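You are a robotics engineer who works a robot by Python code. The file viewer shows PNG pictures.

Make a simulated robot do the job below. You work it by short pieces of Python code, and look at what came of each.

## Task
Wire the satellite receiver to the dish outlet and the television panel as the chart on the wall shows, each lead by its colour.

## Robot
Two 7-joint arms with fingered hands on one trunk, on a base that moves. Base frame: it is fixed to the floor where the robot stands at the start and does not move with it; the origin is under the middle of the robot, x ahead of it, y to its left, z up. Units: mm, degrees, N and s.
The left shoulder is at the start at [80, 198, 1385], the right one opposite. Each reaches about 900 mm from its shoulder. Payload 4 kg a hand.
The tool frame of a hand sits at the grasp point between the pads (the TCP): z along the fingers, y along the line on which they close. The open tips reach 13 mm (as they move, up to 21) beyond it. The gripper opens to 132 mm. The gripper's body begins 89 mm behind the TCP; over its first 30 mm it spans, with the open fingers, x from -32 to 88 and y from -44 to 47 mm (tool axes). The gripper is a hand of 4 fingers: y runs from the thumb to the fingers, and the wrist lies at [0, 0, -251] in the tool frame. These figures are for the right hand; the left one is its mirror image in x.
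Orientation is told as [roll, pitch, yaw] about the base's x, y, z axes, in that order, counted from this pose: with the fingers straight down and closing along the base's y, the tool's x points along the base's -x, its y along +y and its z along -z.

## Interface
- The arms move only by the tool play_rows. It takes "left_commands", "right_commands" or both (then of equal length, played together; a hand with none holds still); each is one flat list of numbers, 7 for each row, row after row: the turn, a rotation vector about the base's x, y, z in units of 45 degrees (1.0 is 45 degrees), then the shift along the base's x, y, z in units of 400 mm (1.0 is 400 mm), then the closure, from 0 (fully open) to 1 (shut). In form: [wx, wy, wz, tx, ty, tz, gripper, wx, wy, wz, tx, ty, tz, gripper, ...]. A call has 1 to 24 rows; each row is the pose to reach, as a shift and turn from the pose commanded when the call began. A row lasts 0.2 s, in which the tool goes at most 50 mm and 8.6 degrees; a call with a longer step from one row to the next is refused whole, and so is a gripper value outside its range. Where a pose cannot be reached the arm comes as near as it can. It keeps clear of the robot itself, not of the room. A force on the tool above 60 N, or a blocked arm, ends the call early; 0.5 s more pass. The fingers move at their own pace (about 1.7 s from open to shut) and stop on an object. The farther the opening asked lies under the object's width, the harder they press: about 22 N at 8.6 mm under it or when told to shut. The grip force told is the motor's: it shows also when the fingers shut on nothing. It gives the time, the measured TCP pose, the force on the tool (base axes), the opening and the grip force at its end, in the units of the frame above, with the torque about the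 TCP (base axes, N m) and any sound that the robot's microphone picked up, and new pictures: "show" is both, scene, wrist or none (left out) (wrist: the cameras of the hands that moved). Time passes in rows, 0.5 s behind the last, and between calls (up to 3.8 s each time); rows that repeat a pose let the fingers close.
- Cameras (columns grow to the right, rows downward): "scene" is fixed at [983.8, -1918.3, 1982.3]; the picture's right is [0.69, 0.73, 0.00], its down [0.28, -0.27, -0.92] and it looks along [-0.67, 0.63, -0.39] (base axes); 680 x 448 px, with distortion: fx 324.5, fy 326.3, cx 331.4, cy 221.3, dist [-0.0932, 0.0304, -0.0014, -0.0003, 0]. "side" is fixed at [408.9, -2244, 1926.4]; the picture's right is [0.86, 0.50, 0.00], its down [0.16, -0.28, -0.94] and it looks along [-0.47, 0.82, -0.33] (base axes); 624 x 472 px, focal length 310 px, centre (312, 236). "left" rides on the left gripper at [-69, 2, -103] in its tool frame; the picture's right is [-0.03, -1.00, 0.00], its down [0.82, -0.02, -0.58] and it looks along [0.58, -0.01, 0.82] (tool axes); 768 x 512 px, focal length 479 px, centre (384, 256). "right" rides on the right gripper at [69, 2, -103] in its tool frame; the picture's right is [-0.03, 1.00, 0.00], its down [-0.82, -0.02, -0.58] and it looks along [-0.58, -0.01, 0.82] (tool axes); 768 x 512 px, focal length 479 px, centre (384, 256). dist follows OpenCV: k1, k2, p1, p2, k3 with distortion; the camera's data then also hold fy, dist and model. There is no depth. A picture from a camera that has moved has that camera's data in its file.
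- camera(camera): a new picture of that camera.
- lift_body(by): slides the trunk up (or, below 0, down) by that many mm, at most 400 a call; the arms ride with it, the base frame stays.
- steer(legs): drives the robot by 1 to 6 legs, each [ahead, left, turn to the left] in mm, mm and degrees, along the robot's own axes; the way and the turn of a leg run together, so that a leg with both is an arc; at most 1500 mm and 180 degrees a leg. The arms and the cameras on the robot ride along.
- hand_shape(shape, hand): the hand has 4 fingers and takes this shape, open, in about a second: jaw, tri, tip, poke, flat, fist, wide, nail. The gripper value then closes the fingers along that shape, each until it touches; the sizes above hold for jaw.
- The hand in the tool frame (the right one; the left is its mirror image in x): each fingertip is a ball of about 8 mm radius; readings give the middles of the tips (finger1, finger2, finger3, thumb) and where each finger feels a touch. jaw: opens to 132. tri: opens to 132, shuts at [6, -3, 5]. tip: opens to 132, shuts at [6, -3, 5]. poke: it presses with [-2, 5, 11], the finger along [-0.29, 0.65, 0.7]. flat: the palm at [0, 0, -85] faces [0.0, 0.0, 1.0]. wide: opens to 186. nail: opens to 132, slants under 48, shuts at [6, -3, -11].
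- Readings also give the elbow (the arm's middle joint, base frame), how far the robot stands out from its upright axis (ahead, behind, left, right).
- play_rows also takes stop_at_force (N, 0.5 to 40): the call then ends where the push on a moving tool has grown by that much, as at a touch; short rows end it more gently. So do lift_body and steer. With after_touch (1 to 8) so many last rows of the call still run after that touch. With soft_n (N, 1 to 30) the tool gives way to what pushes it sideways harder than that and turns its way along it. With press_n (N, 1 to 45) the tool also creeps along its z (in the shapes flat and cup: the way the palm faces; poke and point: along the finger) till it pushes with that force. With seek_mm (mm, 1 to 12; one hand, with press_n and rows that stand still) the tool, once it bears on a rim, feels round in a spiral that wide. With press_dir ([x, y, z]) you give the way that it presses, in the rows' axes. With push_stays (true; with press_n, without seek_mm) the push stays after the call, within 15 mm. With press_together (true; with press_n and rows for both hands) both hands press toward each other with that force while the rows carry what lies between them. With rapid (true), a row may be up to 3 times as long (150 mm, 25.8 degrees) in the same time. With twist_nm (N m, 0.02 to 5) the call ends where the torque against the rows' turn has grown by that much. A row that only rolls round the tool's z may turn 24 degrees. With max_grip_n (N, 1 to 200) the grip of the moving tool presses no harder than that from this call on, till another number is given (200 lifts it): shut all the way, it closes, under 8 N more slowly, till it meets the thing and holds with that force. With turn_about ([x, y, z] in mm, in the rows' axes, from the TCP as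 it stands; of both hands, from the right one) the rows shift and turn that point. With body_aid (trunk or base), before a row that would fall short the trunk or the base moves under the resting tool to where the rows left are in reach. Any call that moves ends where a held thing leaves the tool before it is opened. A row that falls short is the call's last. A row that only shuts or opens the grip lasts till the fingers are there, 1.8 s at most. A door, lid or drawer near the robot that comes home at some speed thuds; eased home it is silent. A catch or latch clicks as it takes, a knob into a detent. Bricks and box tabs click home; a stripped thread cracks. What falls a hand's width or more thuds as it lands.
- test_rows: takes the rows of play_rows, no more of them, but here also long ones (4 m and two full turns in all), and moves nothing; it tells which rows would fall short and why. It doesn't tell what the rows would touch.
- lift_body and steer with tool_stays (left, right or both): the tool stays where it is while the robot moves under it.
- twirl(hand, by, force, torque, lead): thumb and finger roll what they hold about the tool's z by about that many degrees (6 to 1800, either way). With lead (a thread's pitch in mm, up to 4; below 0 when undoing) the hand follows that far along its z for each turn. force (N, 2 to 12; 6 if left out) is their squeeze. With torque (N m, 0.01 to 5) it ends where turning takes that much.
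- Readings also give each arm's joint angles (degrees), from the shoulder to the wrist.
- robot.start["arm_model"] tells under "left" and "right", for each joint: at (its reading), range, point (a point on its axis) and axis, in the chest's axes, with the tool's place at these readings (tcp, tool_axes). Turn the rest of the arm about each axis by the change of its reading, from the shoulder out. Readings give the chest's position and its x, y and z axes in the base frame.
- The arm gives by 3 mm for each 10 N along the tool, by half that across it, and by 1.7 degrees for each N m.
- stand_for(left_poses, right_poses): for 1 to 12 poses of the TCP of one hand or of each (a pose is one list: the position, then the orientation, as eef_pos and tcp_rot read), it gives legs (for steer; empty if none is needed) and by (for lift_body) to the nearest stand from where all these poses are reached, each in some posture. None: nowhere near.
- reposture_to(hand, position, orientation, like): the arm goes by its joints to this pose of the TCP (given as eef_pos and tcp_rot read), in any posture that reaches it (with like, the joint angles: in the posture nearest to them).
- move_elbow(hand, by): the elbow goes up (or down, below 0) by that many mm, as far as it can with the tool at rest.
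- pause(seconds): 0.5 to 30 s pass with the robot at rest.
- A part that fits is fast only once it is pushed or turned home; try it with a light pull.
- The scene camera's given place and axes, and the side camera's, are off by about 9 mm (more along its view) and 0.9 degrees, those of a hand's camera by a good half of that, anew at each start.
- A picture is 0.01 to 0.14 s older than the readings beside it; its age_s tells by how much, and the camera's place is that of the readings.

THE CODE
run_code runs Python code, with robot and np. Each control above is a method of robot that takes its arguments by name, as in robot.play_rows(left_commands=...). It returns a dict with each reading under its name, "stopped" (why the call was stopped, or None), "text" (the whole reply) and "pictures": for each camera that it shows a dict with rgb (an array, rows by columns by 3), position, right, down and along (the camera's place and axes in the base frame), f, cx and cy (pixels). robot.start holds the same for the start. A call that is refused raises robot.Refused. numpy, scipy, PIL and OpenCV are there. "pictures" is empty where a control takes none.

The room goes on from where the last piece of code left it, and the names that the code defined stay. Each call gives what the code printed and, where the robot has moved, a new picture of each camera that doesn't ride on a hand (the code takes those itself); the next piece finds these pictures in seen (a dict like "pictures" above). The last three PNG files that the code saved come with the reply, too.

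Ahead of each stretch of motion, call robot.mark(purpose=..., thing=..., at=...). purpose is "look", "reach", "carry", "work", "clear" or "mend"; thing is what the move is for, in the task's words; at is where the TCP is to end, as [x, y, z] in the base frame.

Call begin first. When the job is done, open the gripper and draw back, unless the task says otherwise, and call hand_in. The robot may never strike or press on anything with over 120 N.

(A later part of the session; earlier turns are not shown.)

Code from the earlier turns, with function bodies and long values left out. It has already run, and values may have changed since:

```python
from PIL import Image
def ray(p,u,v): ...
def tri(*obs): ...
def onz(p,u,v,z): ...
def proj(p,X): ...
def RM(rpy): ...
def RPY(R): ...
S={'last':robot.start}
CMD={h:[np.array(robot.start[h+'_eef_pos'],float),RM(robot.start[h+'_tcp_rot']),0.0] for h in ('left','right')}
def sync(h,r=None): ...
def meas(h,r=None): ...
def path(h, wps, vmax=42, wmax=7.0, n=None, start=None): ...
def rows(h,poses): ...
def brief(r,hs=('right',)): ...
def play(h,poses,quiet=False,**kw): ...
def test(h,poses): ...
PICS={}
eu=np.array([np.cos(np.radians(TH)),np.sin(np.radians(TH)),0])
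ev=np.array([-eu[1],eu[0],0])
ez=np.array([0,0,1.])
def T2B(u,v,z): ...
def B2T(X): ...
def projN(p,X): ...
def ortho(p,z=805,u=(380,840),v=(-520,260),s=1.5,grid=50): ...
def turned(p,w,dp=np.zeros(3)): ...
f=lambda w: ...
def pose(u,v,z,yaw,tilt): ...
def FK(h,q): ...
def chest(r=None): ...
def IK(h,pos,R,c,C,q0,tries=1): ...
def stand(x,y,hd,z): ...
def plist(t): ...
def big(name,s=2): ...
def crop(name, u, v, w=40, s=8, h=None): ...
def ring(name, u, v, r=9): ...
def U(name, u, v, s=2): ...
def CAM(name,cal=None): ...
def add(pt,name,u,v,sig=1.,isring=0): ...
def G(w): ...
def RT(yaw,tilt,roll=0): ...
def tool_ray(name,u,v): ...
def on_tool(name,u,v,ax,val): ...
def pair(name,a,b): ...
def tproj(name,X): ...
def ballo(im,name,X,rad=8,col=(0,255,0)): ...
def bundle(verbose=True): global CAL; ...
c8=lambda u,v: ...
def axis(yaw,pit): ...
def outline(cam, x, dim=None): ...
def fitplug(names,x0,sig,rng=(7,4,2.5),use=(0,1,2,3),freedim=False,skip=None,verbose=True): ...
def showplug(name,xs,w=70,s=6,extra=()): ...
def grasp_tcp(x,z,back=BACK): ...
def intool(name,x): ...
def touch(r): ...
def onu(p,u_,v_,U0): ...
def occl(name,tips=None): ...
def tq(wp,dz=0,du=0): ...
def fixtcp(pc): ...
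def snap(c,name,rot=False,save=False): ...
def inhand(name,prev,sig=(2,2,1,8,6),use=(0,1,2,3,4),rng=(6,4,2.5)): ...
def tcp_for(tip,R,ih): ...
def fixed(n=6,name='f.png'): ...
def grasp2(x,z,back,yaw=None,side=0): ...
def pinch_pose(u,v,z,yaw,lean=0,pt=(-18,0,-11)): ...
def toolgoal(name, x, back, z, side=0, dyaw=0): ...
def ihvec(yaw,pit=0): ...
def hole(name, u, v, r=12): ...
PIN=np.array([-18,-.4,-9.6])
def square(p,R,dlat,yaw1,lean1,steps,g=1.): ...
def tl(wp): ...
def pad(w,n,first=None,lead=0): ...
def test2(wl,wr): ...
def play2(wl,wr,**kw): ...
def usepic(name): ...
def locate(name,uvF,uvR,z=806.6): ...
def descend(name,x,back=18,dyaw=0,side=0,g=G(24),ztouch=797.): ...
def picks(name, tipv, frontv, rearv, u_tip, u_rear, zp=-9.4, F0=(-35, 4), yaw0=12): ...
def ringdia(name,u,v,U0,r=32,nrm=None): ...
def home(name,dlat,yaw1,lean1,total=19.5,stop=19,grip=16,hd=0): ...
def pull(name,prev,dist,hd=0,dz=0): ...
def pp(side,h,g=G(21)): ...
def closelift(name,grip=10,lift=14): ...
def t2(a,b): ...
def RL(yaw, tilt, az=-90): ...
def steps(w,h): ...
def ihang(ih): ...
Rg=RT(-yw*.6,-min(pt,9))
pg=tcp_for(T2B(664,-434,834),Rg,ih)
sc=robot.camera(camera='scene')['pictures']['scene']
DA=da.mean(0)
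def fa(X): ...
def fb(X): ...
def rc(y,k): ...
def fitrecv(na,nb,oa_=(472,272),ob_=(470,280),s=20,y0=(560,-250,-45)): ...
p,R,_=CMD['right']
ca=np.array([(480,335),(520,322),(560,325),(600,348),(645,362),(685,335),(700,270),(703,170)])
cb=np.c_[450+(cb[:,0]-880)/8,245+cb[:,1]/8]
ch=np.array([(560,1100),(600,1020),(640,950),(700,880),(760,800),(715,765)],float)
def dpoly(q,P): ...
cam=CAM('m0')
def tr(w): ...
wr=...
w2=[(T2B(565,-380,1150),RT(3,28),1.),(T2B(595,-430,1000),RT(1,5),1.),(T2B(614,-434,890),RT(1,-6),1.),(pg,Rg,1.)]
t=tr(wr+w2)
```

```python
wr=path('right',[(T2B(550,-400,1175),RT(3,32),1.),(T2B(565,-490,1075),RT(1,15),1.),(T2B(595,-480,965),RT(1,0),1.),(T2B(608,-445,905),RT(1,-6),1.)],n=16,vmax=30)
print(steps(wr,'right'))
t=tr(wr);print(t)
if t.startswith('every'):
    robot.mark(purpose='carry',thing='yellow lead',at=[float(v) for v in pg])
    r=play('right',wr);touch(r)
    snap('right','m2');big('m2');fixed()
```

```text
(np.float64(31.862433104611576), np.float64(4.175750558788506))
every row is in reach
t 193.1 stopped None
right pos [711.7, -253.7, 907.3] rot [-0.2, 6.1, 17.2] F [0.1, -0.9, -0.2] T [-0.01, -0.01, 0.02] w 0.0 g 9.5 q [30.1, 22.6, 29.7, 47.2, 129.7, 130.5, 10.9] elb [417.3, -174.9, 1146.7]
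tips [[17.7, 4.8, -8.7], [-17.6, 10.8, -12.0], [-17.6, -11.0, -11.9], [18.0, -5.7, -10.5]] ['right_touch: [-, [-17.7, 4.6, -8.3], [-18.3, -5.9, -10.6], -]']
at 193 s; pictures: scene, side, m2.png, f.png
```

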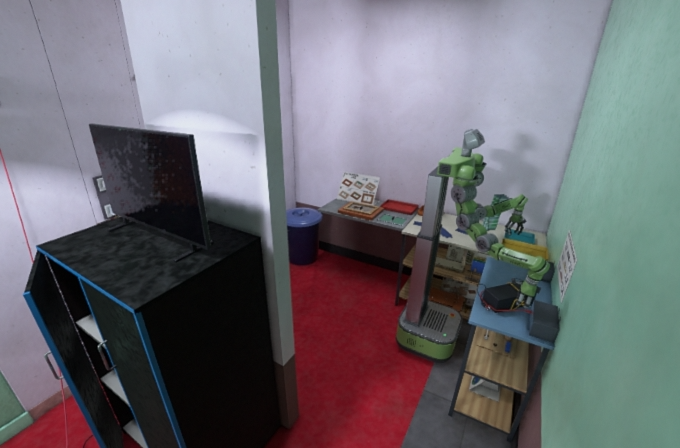

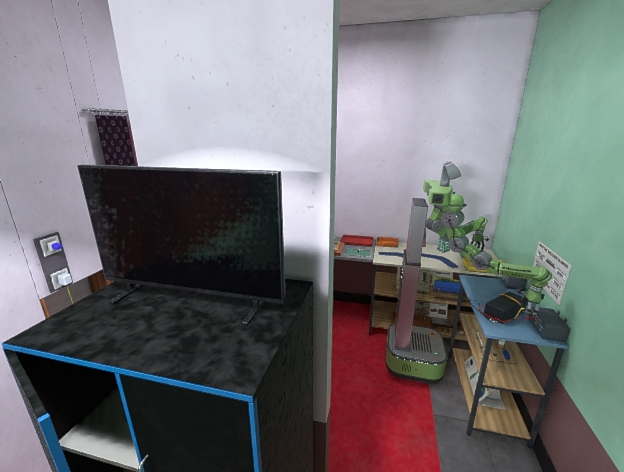

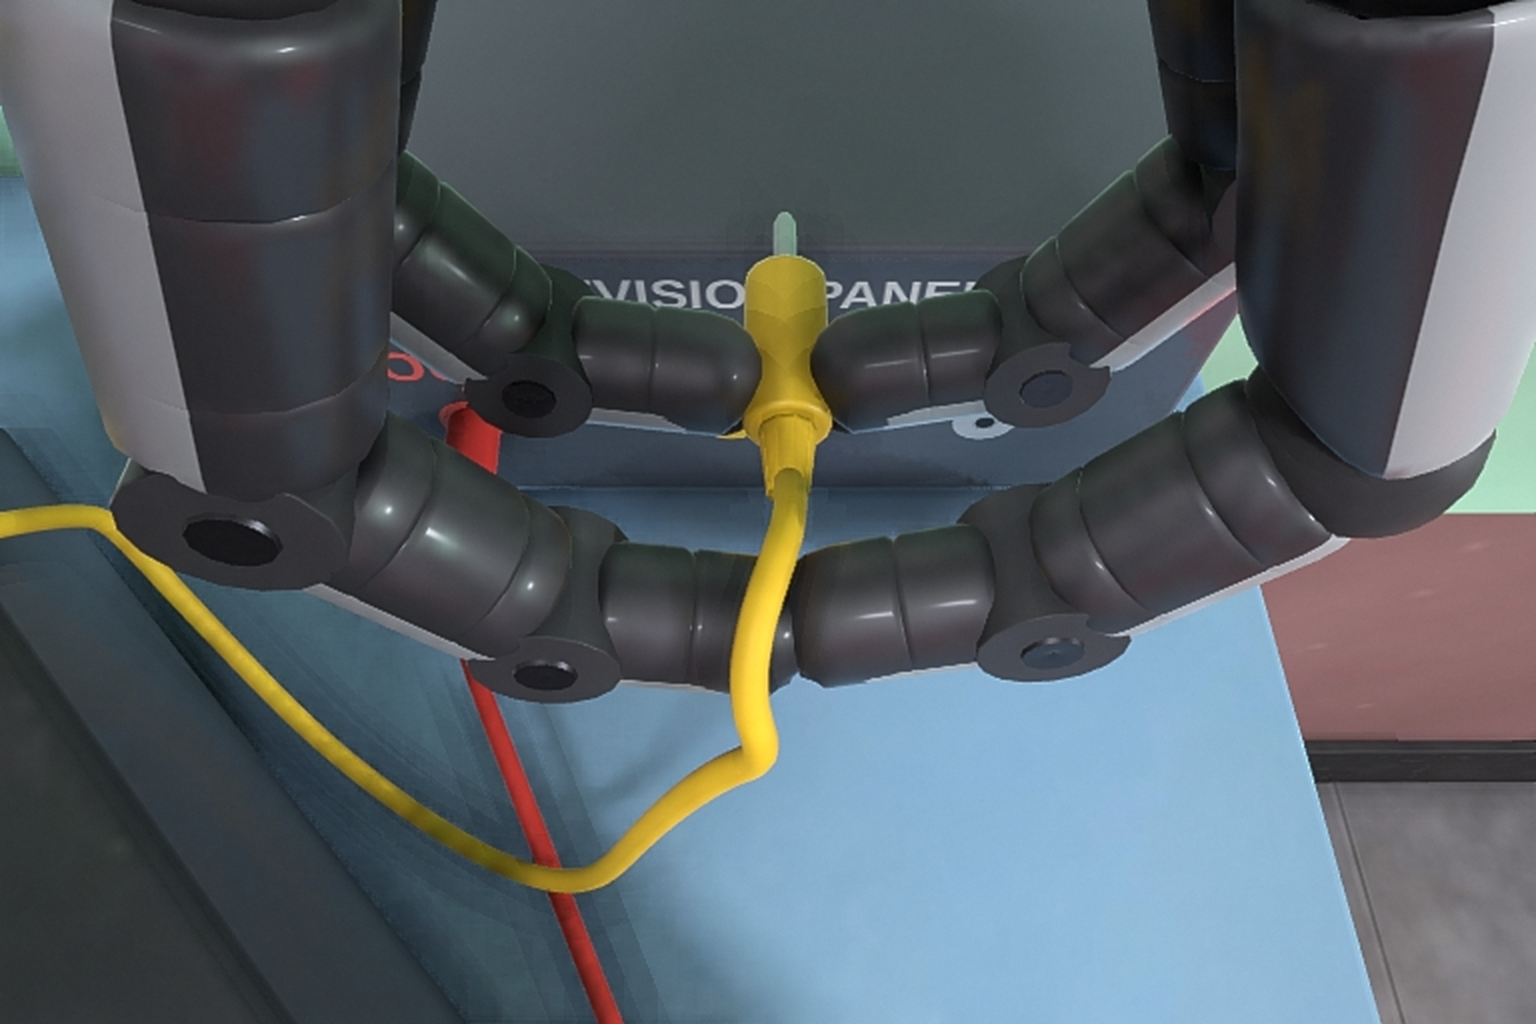

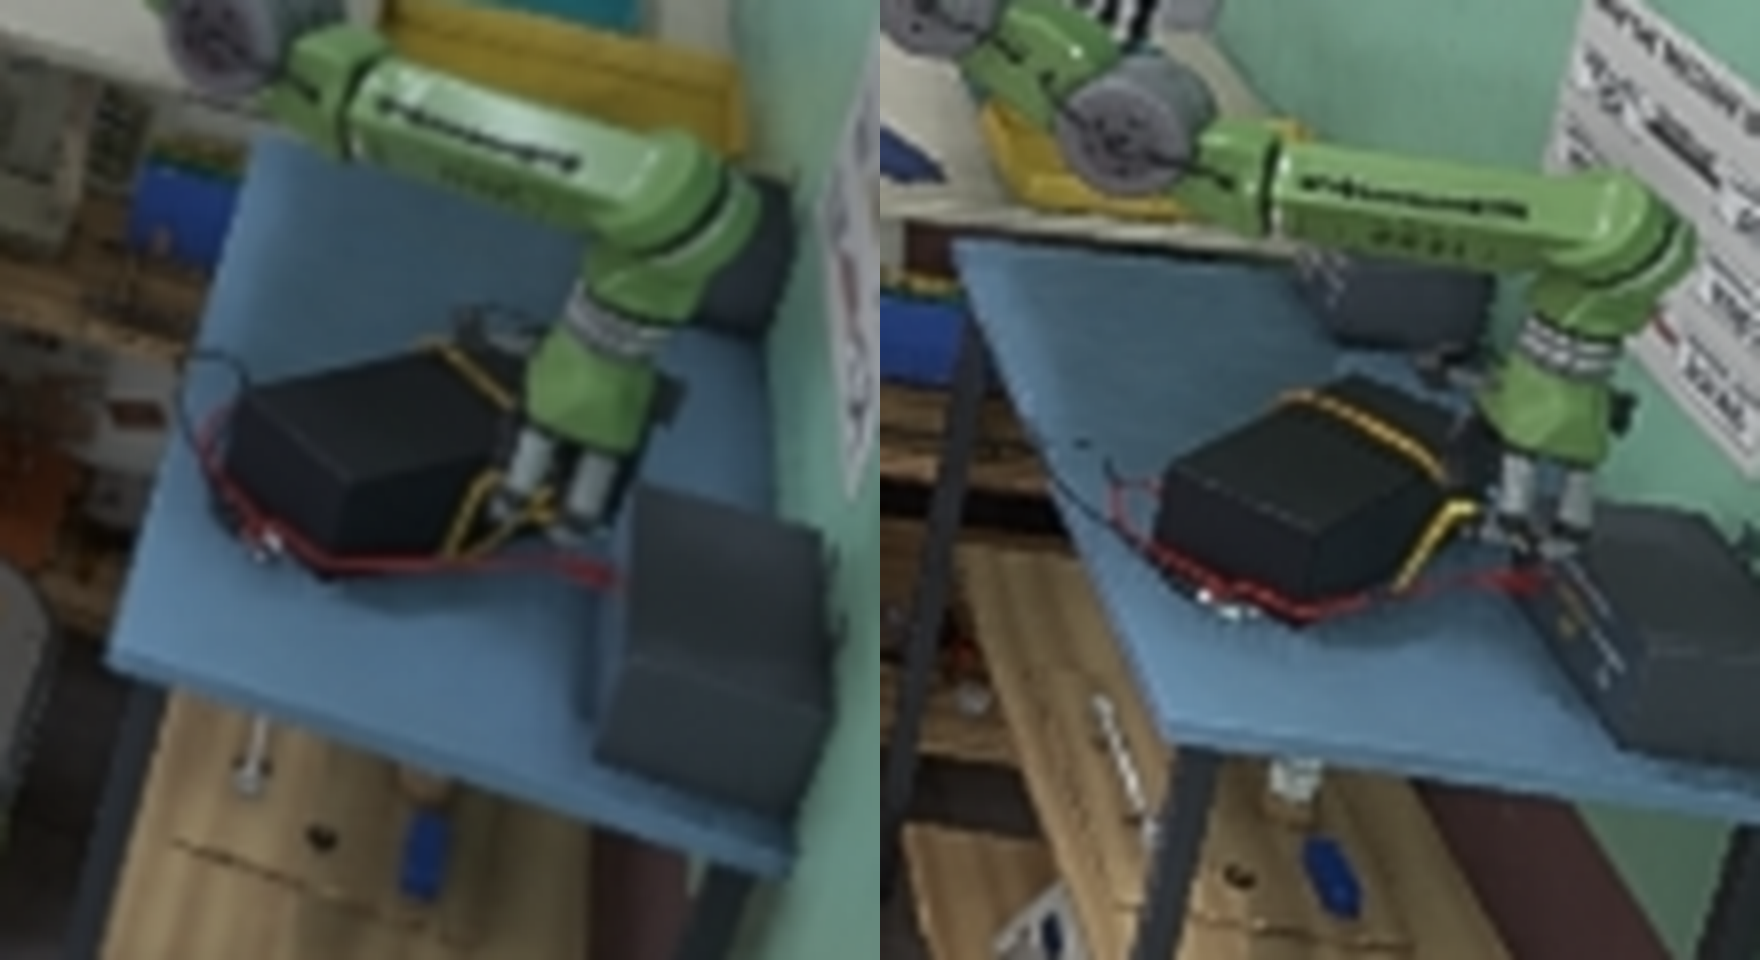

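```python
h=hole('g3',790,165);print(h)
for U0 in (678,680,682): print(U0,ringdia('g3',h[0],h[1],U0),B2T(onu(*U('g3',h[0],h[1]),U0)))
print('bottom edge',B2T(onz(*U('g3',660,290),801)),B2T(onz(*U('g3',900,290),801)))
crop('m2',390,165,70,7).save('z0.png')
ih=picks('m2',211,255,401,784.5,788,yaw0=0);yw,pt=ihang(ih)
usepic('m2')
Rg=RT(-yw*.6,-np.clip(pt,0,8));pg=tcp_for(T2B(667,-434,833.5),Rg,ih);print(B2T(pg))
wr=path('right',[(pg+ez*45-eu*3-ev*3,Rg,1.),(pg,Rg,1.)],n=8)
robot.mark(purpose='carry',thing='yellow lead',at=[float(v) for v in pg])
r=play('right',wr);touch(r)
snap('right','g4');big('g4');crop('g4',390,150,90,6).save('z.png')
```

```text
(790.0047130584717, 165.90710830688477, array([10.6, 14.7]))
678 (array([-433.3,  835.1,    7.5]), np.float64(563.1928674946437)) [ 678.  -433.2  834.8]
680 (array([-433.4,  833.1,    7.6]), np.float64(563.1928674946437)) [ 680.  -433.3  832.8]
682 (array([-433.5,  831.2,    7.7]), np.float64(563.1928674946437)) [ 682.  -433.4  830.9]
bottom edge [ 681.2 -409.5  801. ] [ 680.6 -455.1  801. ]
picks F [-36.4  -0.7 -10.9] yaw,pitch [-1.2  4.6] res [ 1.  -1.8  0.7 -0.   0. ] tip [-50.4  -1.  -12. ]
[ 615.8 -433.7  825.6]
t 195.0 stopped None
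right pos [713.6, -243.4, 825.4] rot [0.1, 5.1, 16.9] F [-0.3, -1.0, 0.5] T [0.01, 0.06, 0.0] w 0.0 g 9.4 q [29.1, 28.6, 14.9, 43.7, 142.1, 110.6, 24.3] elb [420.9, -174.0, 1133.5]
tips [[17.7, 4.8, -8.7], [-17.6, 10.8, -12.0], [-17.6, -11.0, -11.9], [18.0, -5.7, -10.5]] ['right_touch: [-, [-18.0, 4.5, -8.6], [-18.4, -6.1, -10.2], -]']
at 195 s; pictures: scene, side, z0.png, g4.png, z.png
```

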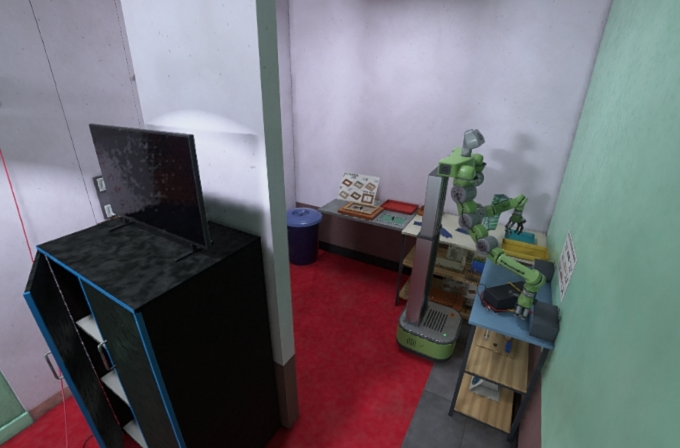

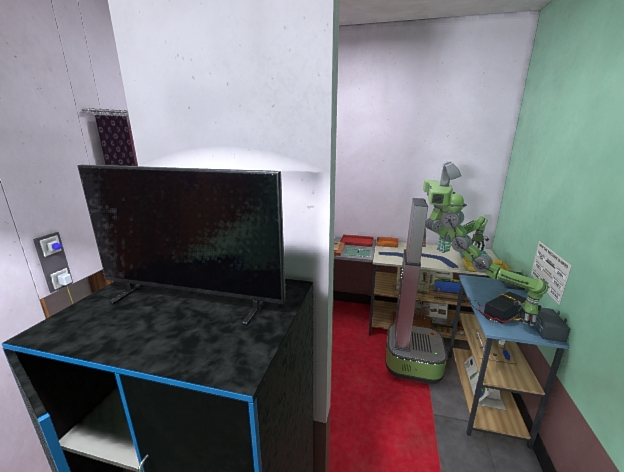

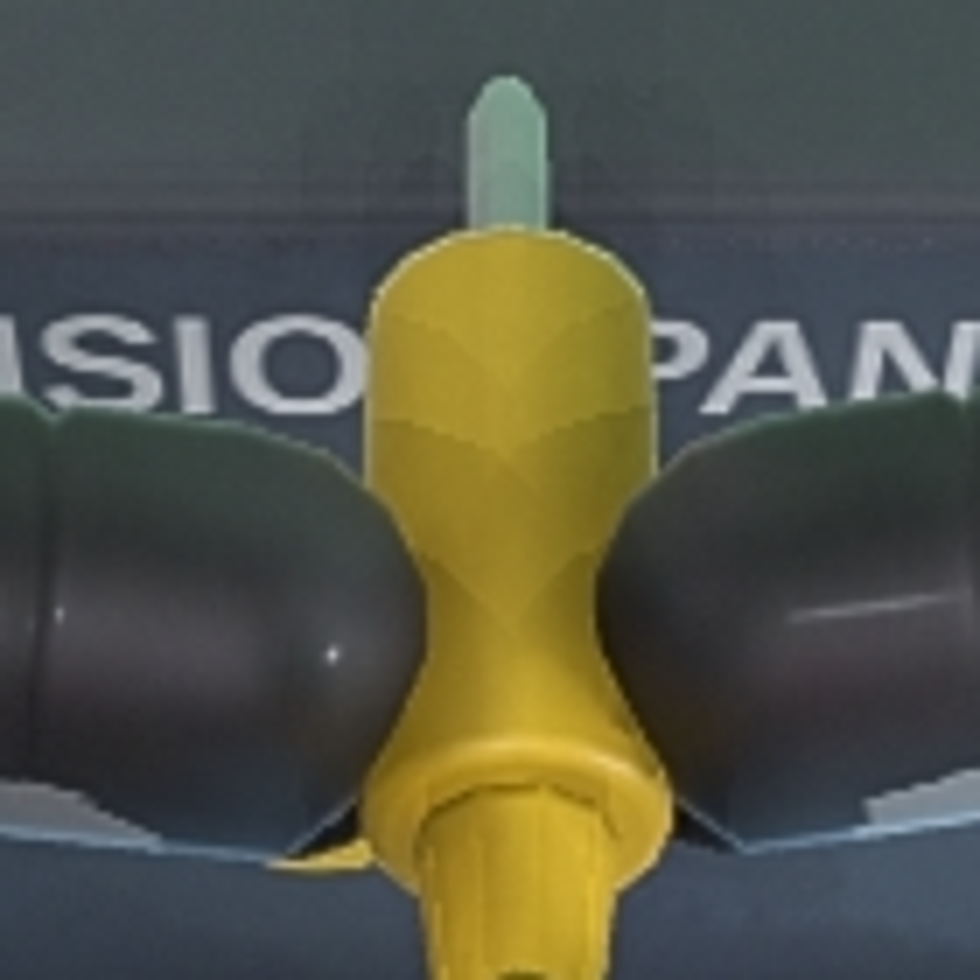

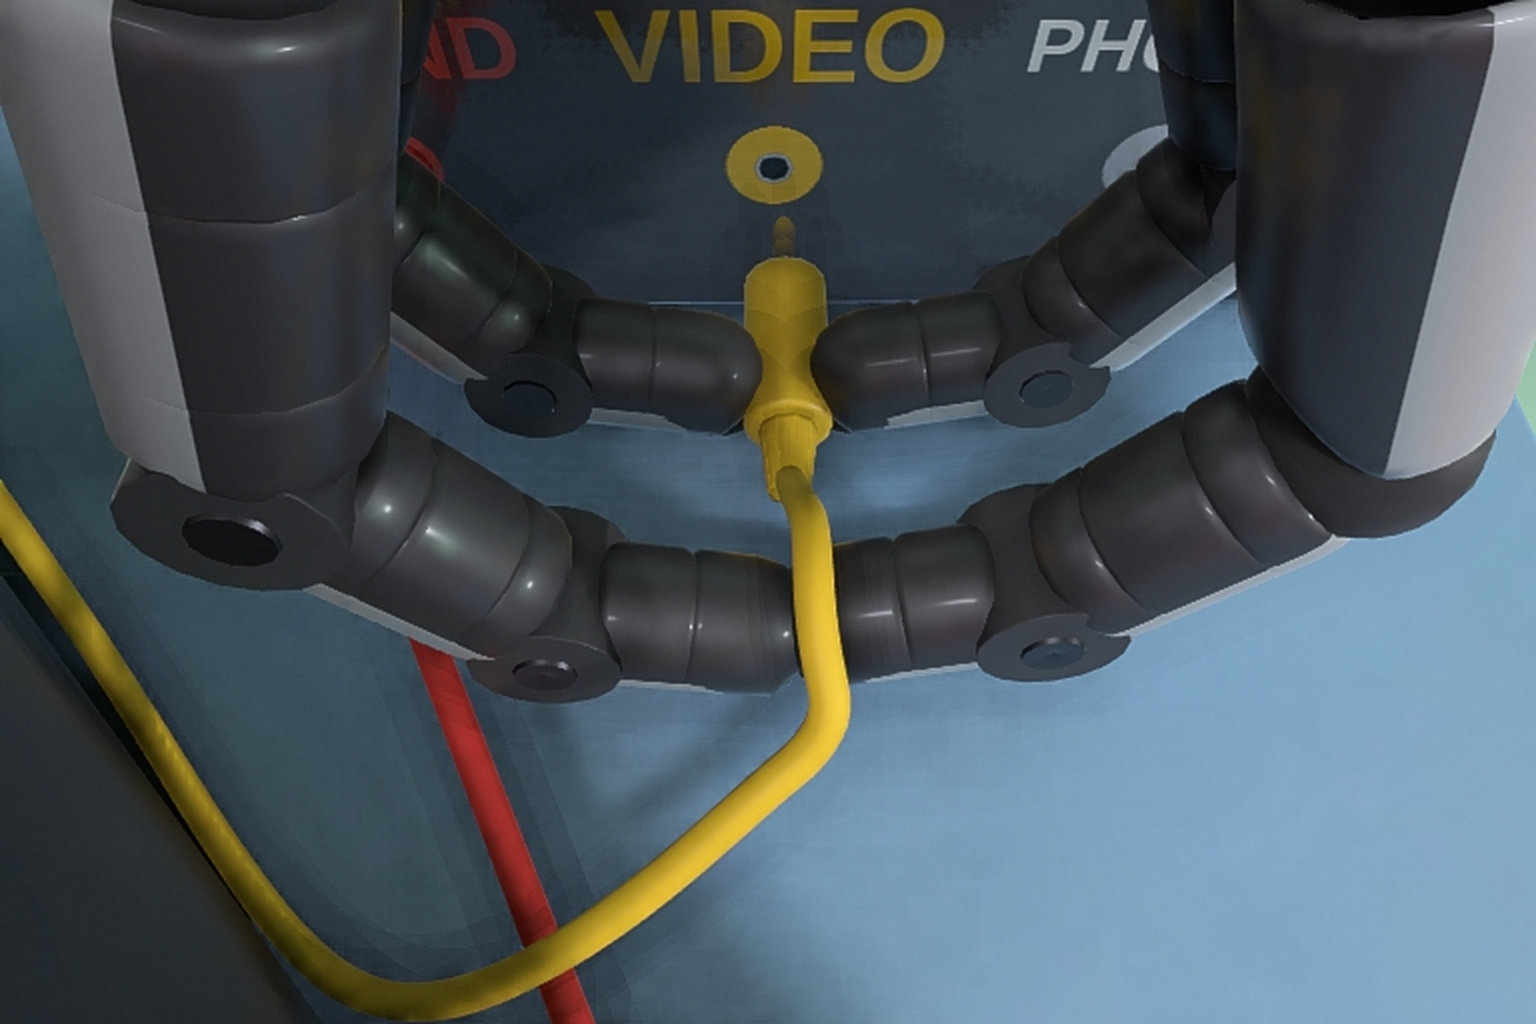

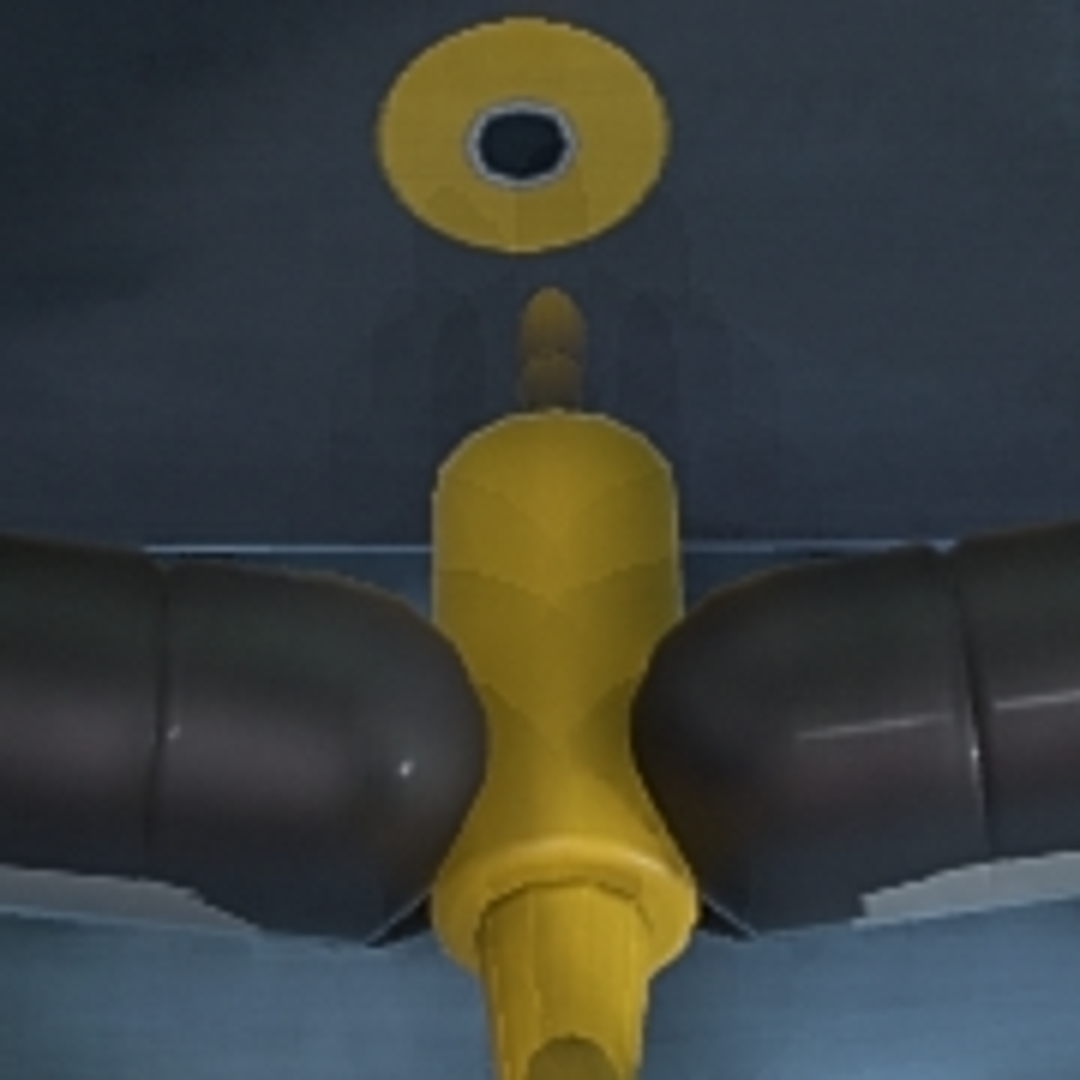

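```python
h=hole('g4',774,168);print(h)
for U0 in (678,680,682): print(U0,ringdia('g4',h[0],h[1],U0),B2T(onu(*U('g4',h[0],h[1]),U0)))
print('bottom edge',B2T(onz(*U('g4',680,303),801)),B2T(onz(*U('g4',900,303),801)))
ih=picks('g4',216,256.7,399.3,783.7,788.3,yaw0=0)
usepic('g4');p,R,_=CMD['right'];tip=p+R@(ih[0]+ih[1]*14);print('tip',B2T(tip),'dir',B2T(R@ih[1]))
H=onu(*U('g4',h[0],h[1]),680.3);print(B2T(H))
a=axis(0,0);R1=RT(0.5,-3.5)
w=[(tcp_for(H+a*s,R1,ih),R1,1.) for s in (-9,-5,-2.5,-1,0,1,2,3,4)]
robot.mark(purpose='work',thing='yellow lead',at=[float(v) for v in w[-1][0]+a*14])
r=play('right',w,stop_at_force=4.5);touch(r);print('F table',B2T(np.array(r['right_ft_force'])))
snap('right','g5');crop('g5',390,160,80,6).save('z.png')
p,R=PICS['g5']['tcp'];print('tip',B2T(p+R@(ih[0]+ih[1]*14)),'pinch',B2T(p+R@PIN))
```

```text
(774.0521106719971, 168.4477767944336, array([11.4, 14.8]))
678 (array([-432.9,  833. ,    7.6]), np.float64(554.2935287245177)) [ 678.  -432.9  832.8]
680 (array([-433. ,  831.4,    7.7]), np.float64(554.2935287245177)) [ 680.  -433.   831.1]
682 (array([-433. ,  829.7,    7.8]), np.float64(554.2935287245177)) [ 682.  -433.   829.4]
bottom edge [ 678.9 -415.5  801. ] [ 678.4 -456.9  801. ]
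picks F [-36.5  -0.6 -10.4] yaw,pitch [-1.  3.] res [ 0.8 -1.4  0.5 -0.   0. ] tip [-50.4  -0.9 -11.1]
tip [ 667.2 -434.2  831.9] dir [ 1. -0. -0.]
[ 680.3 -433.   830.8]
t 196.8 stopped stopped in row 6 (right hand): the force on the tool changed by as much as was asked; the commanded pose now lies on the row's line, as far along as the tool got
right pos [722.7, -238.2, 821.2] rot [0.0, 3.1, 16.7] F [-1.6, -0.7, 0.4] T [0.01, -0.01, 0.01] w 0.0 g 10.2 q [28.9, 29.5, 13.4, 43.7, 144.6, 107.4, 26.2] elb [423.4, -171.3, 1131.0]
tips [[17.7, 4.8, -8.7], [-17.6, 10.8, -12.0], [-17.6, -11.0, -11.9], [18.0, -5.7, -10.5]] ['right_touch: [-, [-17.8, 5.0, -9.0], [-17.2, -6.4, -10.5], -]']
F table [-1.7 -0.2  0.4]
tip [ 677.9 -432.9  829.7] pinch [ 645.5 -432.7  829.9]
at 197 s; pictures: scene, side, z.png
```

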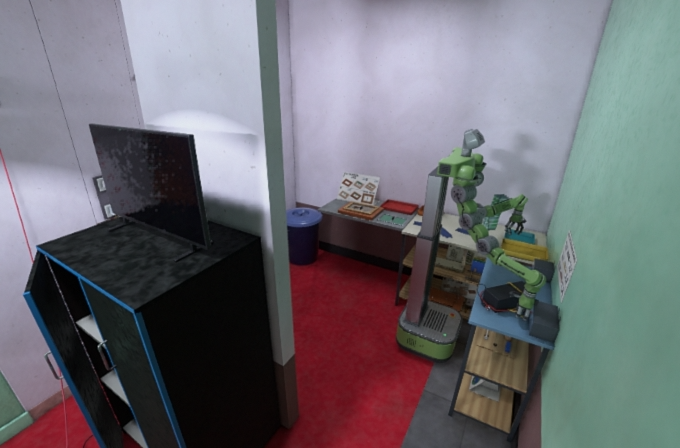

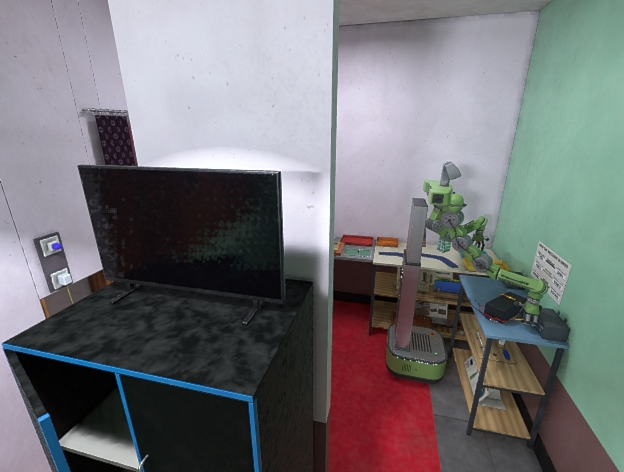

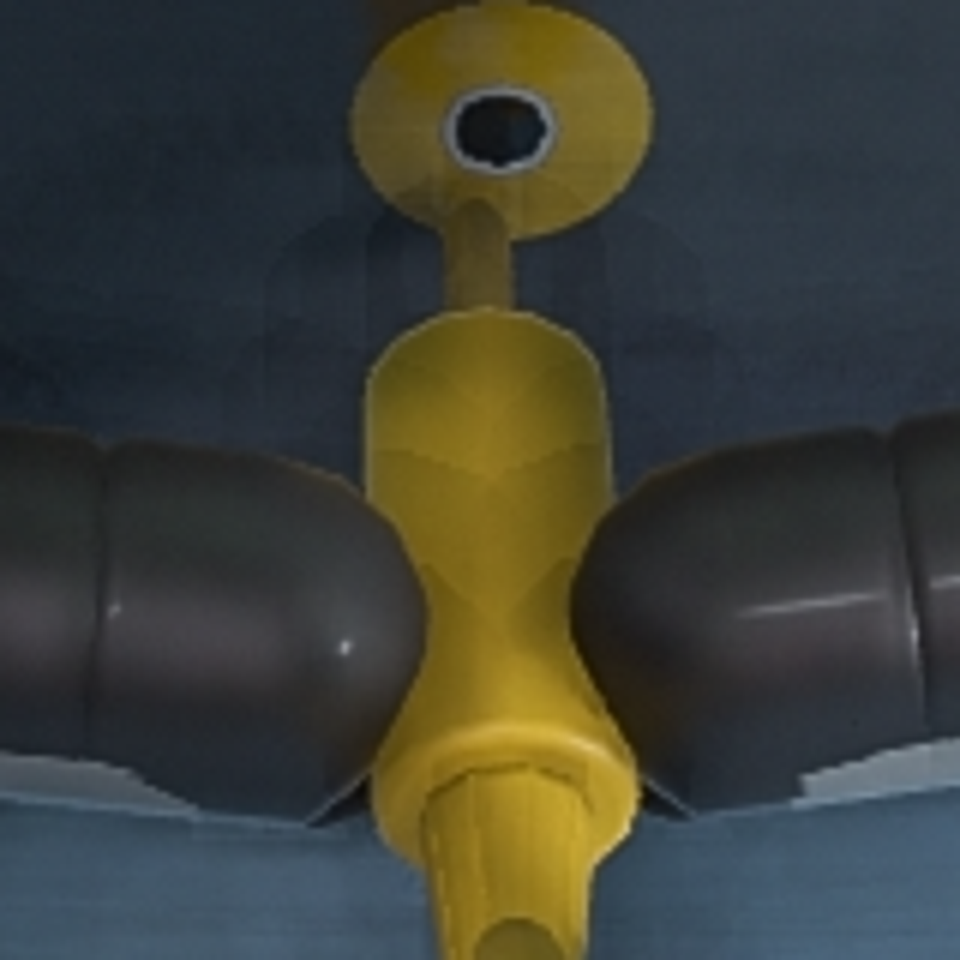

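```python
h=hole('g5',(310+500/6)*2,(80+130/6)*2);print(h)
ih=picks('g5',(80+197/6)*2,(80+308/6)*2,(80+722/6)*2,(310+478/6)*2,(310+505/6)*2,yaw0=0)
p,R=PICS['g5']['tcp'];tip=p+R@(ih[0]+ih[1]*14);print('tip',B2T(tip),B2T(R@ih[1]))
H=onu(*U('g5',h[0],h[1]),B2T(tip)[0]);print('H',B2T(H),ringdia('g5',h[0],h[1],B2T(tip)[0]))
print(B2T(CMD['right'][0]),B2T(p))
```

```text
(786.4054660797119, 203.3699550628662, array([11.5, 14.9]))
picks F [-35.8  -0.2  -9.6] yaw,pitch [-0.1  0.8] res [ 0.7 -1.1  0.4 -0.   0. ] tip [-49.8  -0.2  -9.8]
tip [ 677.2 -432.2  828.4] [ 1.  0. -0.]
H [ 677.2 -433.2  833.6] (array([-433.3,  833.9,    7.4]), np.float64(561.5293928180499))
[ 626.  -432.6  821.2] [ 627.  -432.4  821.3]
at 197 s; pictures: none, as the robot has not moved
```

```python
H=T2B(677.6,-433.2,833.3);R1=RT(0.3,-1.5);a=axis(0,0)
p,R,_=CMD['right'];off=p-PICS['g5']['tcp'][0];print(B2T(off))
w=[(p-a*1.5,R,1.)]+[(tcp_for(H+a*s,R1,ih)+ez*(off[2]),R1,1.) for s in (-2.5,-2,-1,0,1,2,3,4)]
r=play('right',w,stop_at_force=4.5);touch(r);print('F table',B2T(np.array(r['right_ft_force'])))
snap('right','g6');crop('g6',390,160,80,6).save('z.png')
p,R=PICS['g6']['tcp'];print('tip',B2T(p+R@(ih[0]+ih[1]*14)),'pinch',B2T(p+R@PIN))
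```

```text
[-0.9 -0.1 -0.1]
t 199.0 stopped None
right pos [728.1, -237.9, 826.7] rot [-0.1, 1.6, 16.8] F [-3.5, -1.9, -0.2] T [0.01, -0.07, -0.03] w 0.0 g 9.6 q [28.9, 29.1, 13.8, 44.7, 145.5, 107.0, 26.4] elb [422.3, -171.8, 1133.0]
tips [[17.7, 4.8, -8.7], [-17.6, 10.8, -12.0], [-17.6, -11.0, -11.9], [18.0, -5.7, -10.5]] ['right_touch: [-, [-17.0, 4.9, -9.2], [-18.6, -5.9, -9.9], -]']
F table [-3.9 -0.8 -0.2]
tip [ 681.8 -432.7  833.9] pinch [ 650.1 -433.1  834.6]
at 199 s; pictures: scene, side, z.png
```

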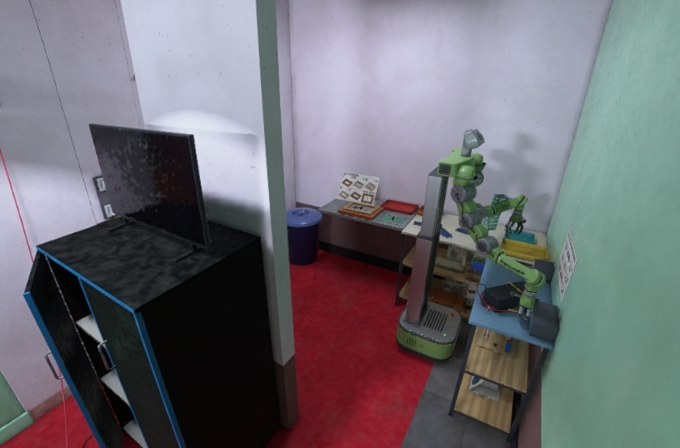

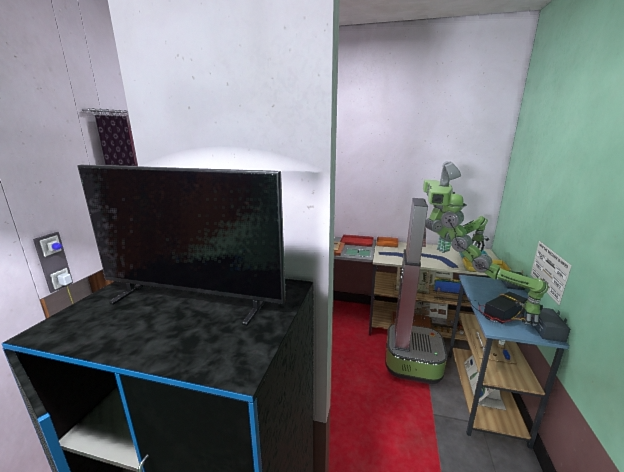

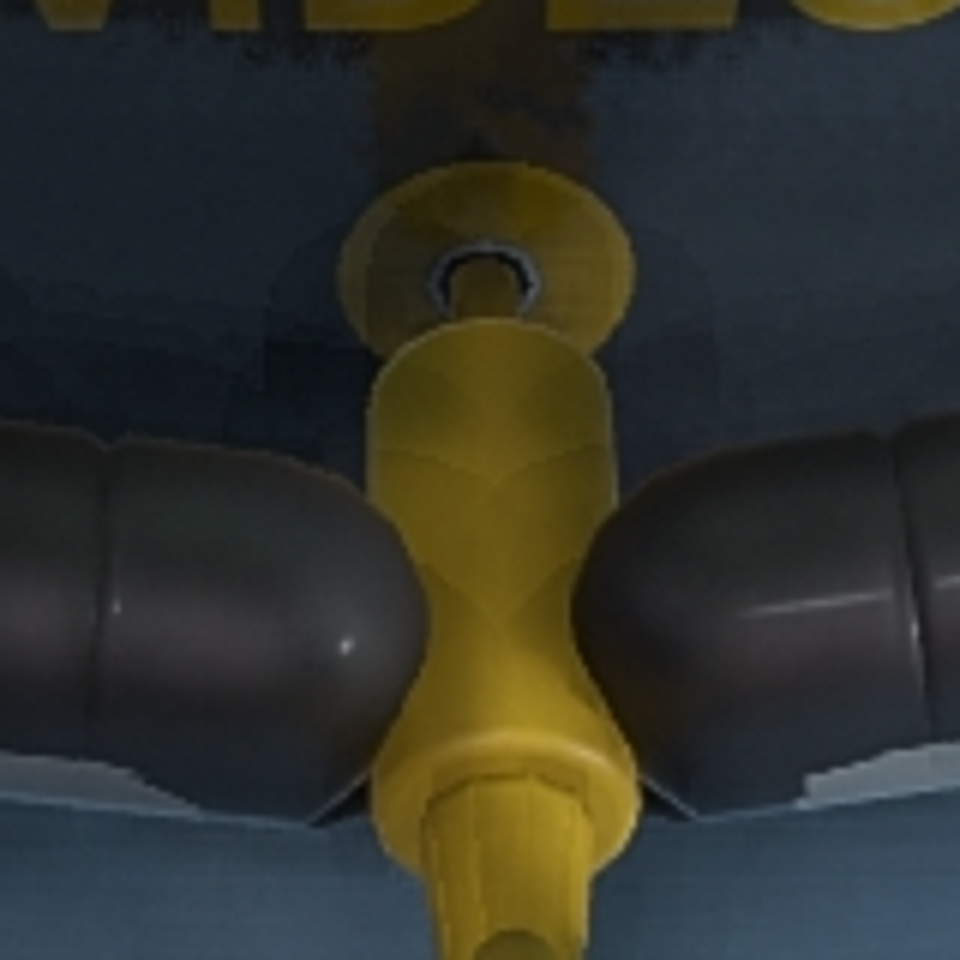

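```python
r=home('g7',-ev*.2-ez*.8,0.3,1.5,total=20,stop=25,grip=20,hd=0);print([l for l in r['text'].split('\n') if 'heard' in l]);print(B2T(CMD['right'][0]),B2T(np.array(r['right_eef_pos'])))
```

```text
t 202.4 stopped None
right pos [739.8, -234.8, 823.6] rot [0.0, 1.6, 16.5] F [-18.9, -5.8, 3.5] T [0.09, -0.26, -0.06] w 0.0 g 20.3 q [28.2, 34.8, 9.9, 39.7, 147.5, 102.9, 29.3] elb [442.0, -173.7, 1147.9]
tips [[17.7, 4.7, -10.3], [-17.7, 10.3, -12.8], [-18.1, -11.5, -13.2], [18.0, -5.7, -10.5]] ['right_touch: [-, [-16.9, 4.8, -9.7], [-17.7, -5.7, -9.7], -]', 'heard: snap']
F table [-19.8  -0.2   3.5]
['heard: snap']
[ 651.1 -433.4  823.9] [ 643.4 -434.1  823.6]
at 202 s; pictures: scene, side, g7.png, z.png
```

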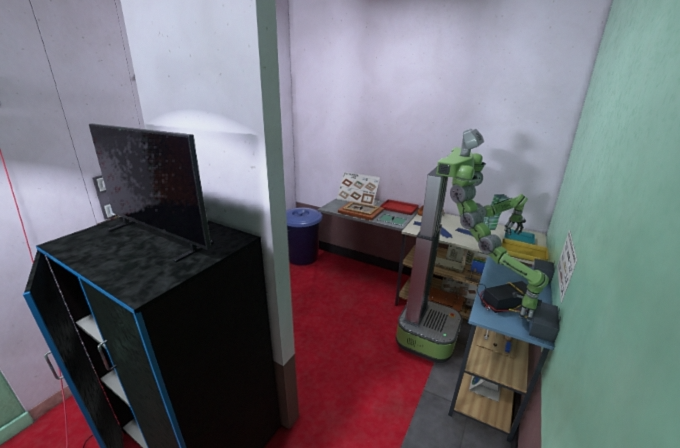

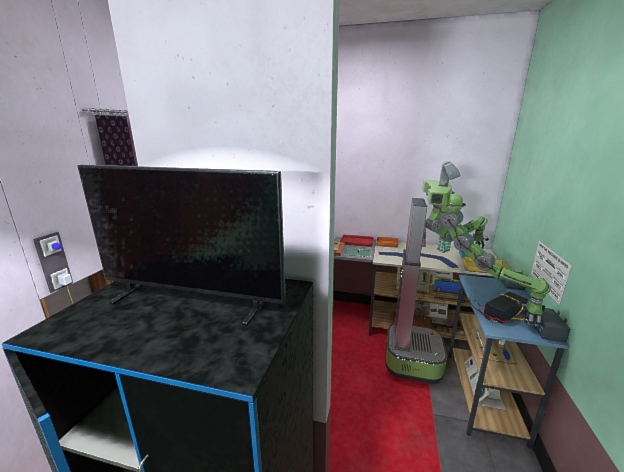

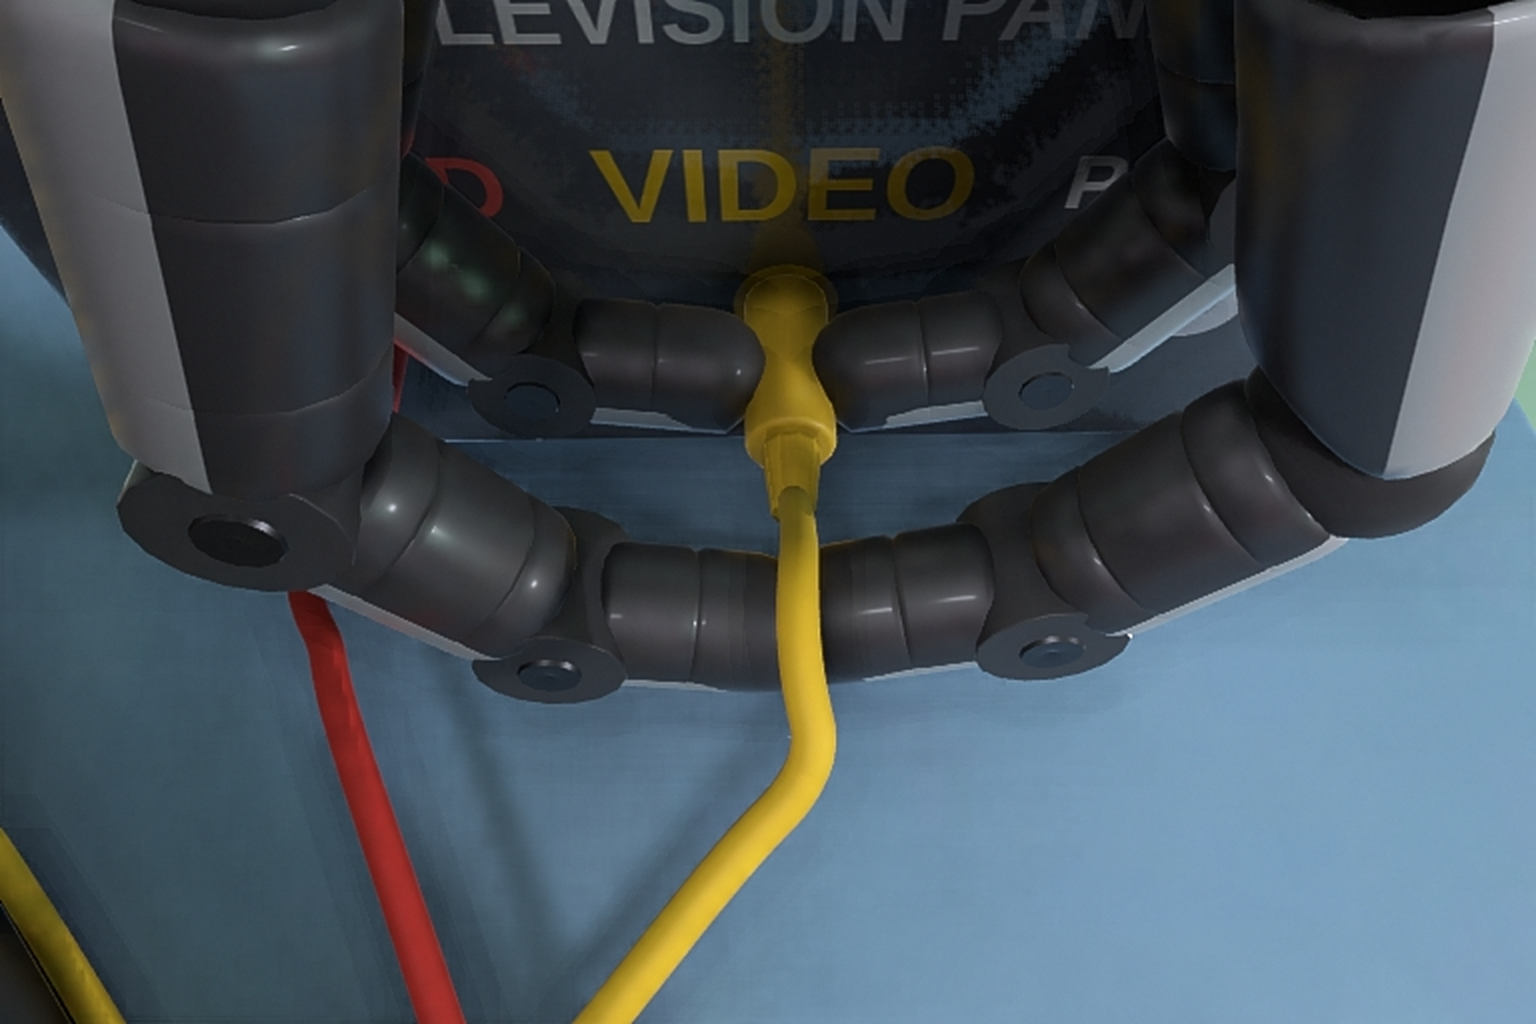

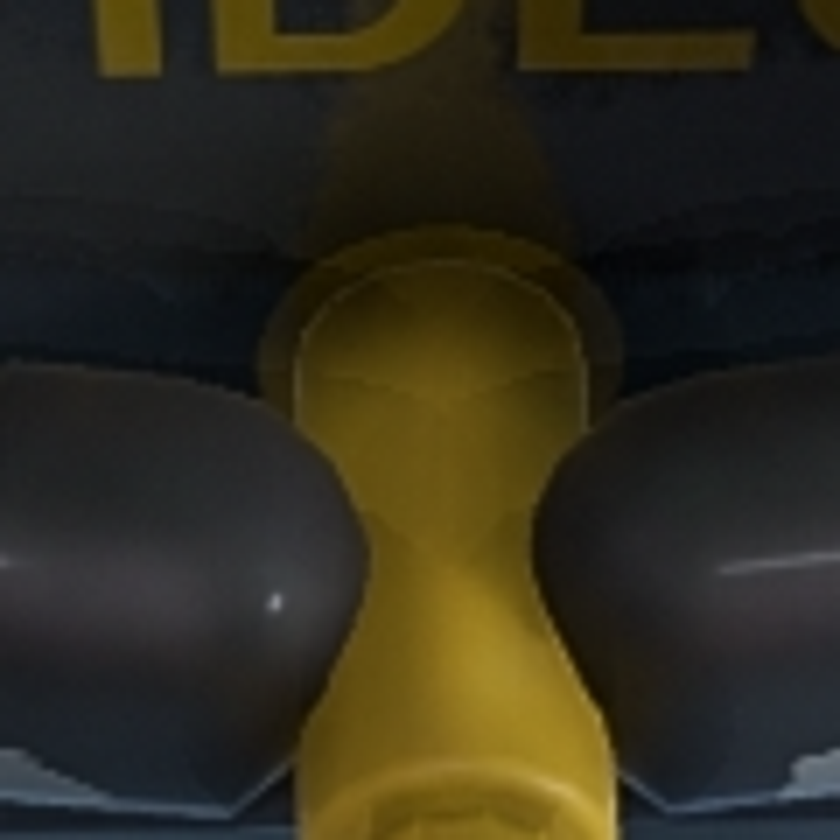

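```python
r=pull('g8','g7',11.0,hd=0,dz=.6)
```

```text
t 203.7 stopped None
right pos [739.8, -233.0, 826.3] rot [-0.1, 1.6, 16.8] F [2.9, 1.5, -1.9] T [0.0, 0.03, -0.02] w 0.0 g 20.1 q [28.5, 32.1, 12.0, 42.2, 146.5, 105.1, 27.8] elb [432.9, -172.2, 1141.3]
tips [[17.7, 4.7, -10.3], [-17.7, 10.3, -12.8], [-18.3, -10.5, -12.4], [18.0, -5.7, -10.5]] ['left_mean force: [-0.16, 0.19, -0.4]', 'right_mean force: [2.41, 0.59, -2.17]', 'right_touch: [-, [-16.8, 5.0, -9.4], [-18.5, -5.3, -8.6], -]']
F table [ 3.2  0.6 -1.9]
at 204 s; pictures: scene, side, z.png
```

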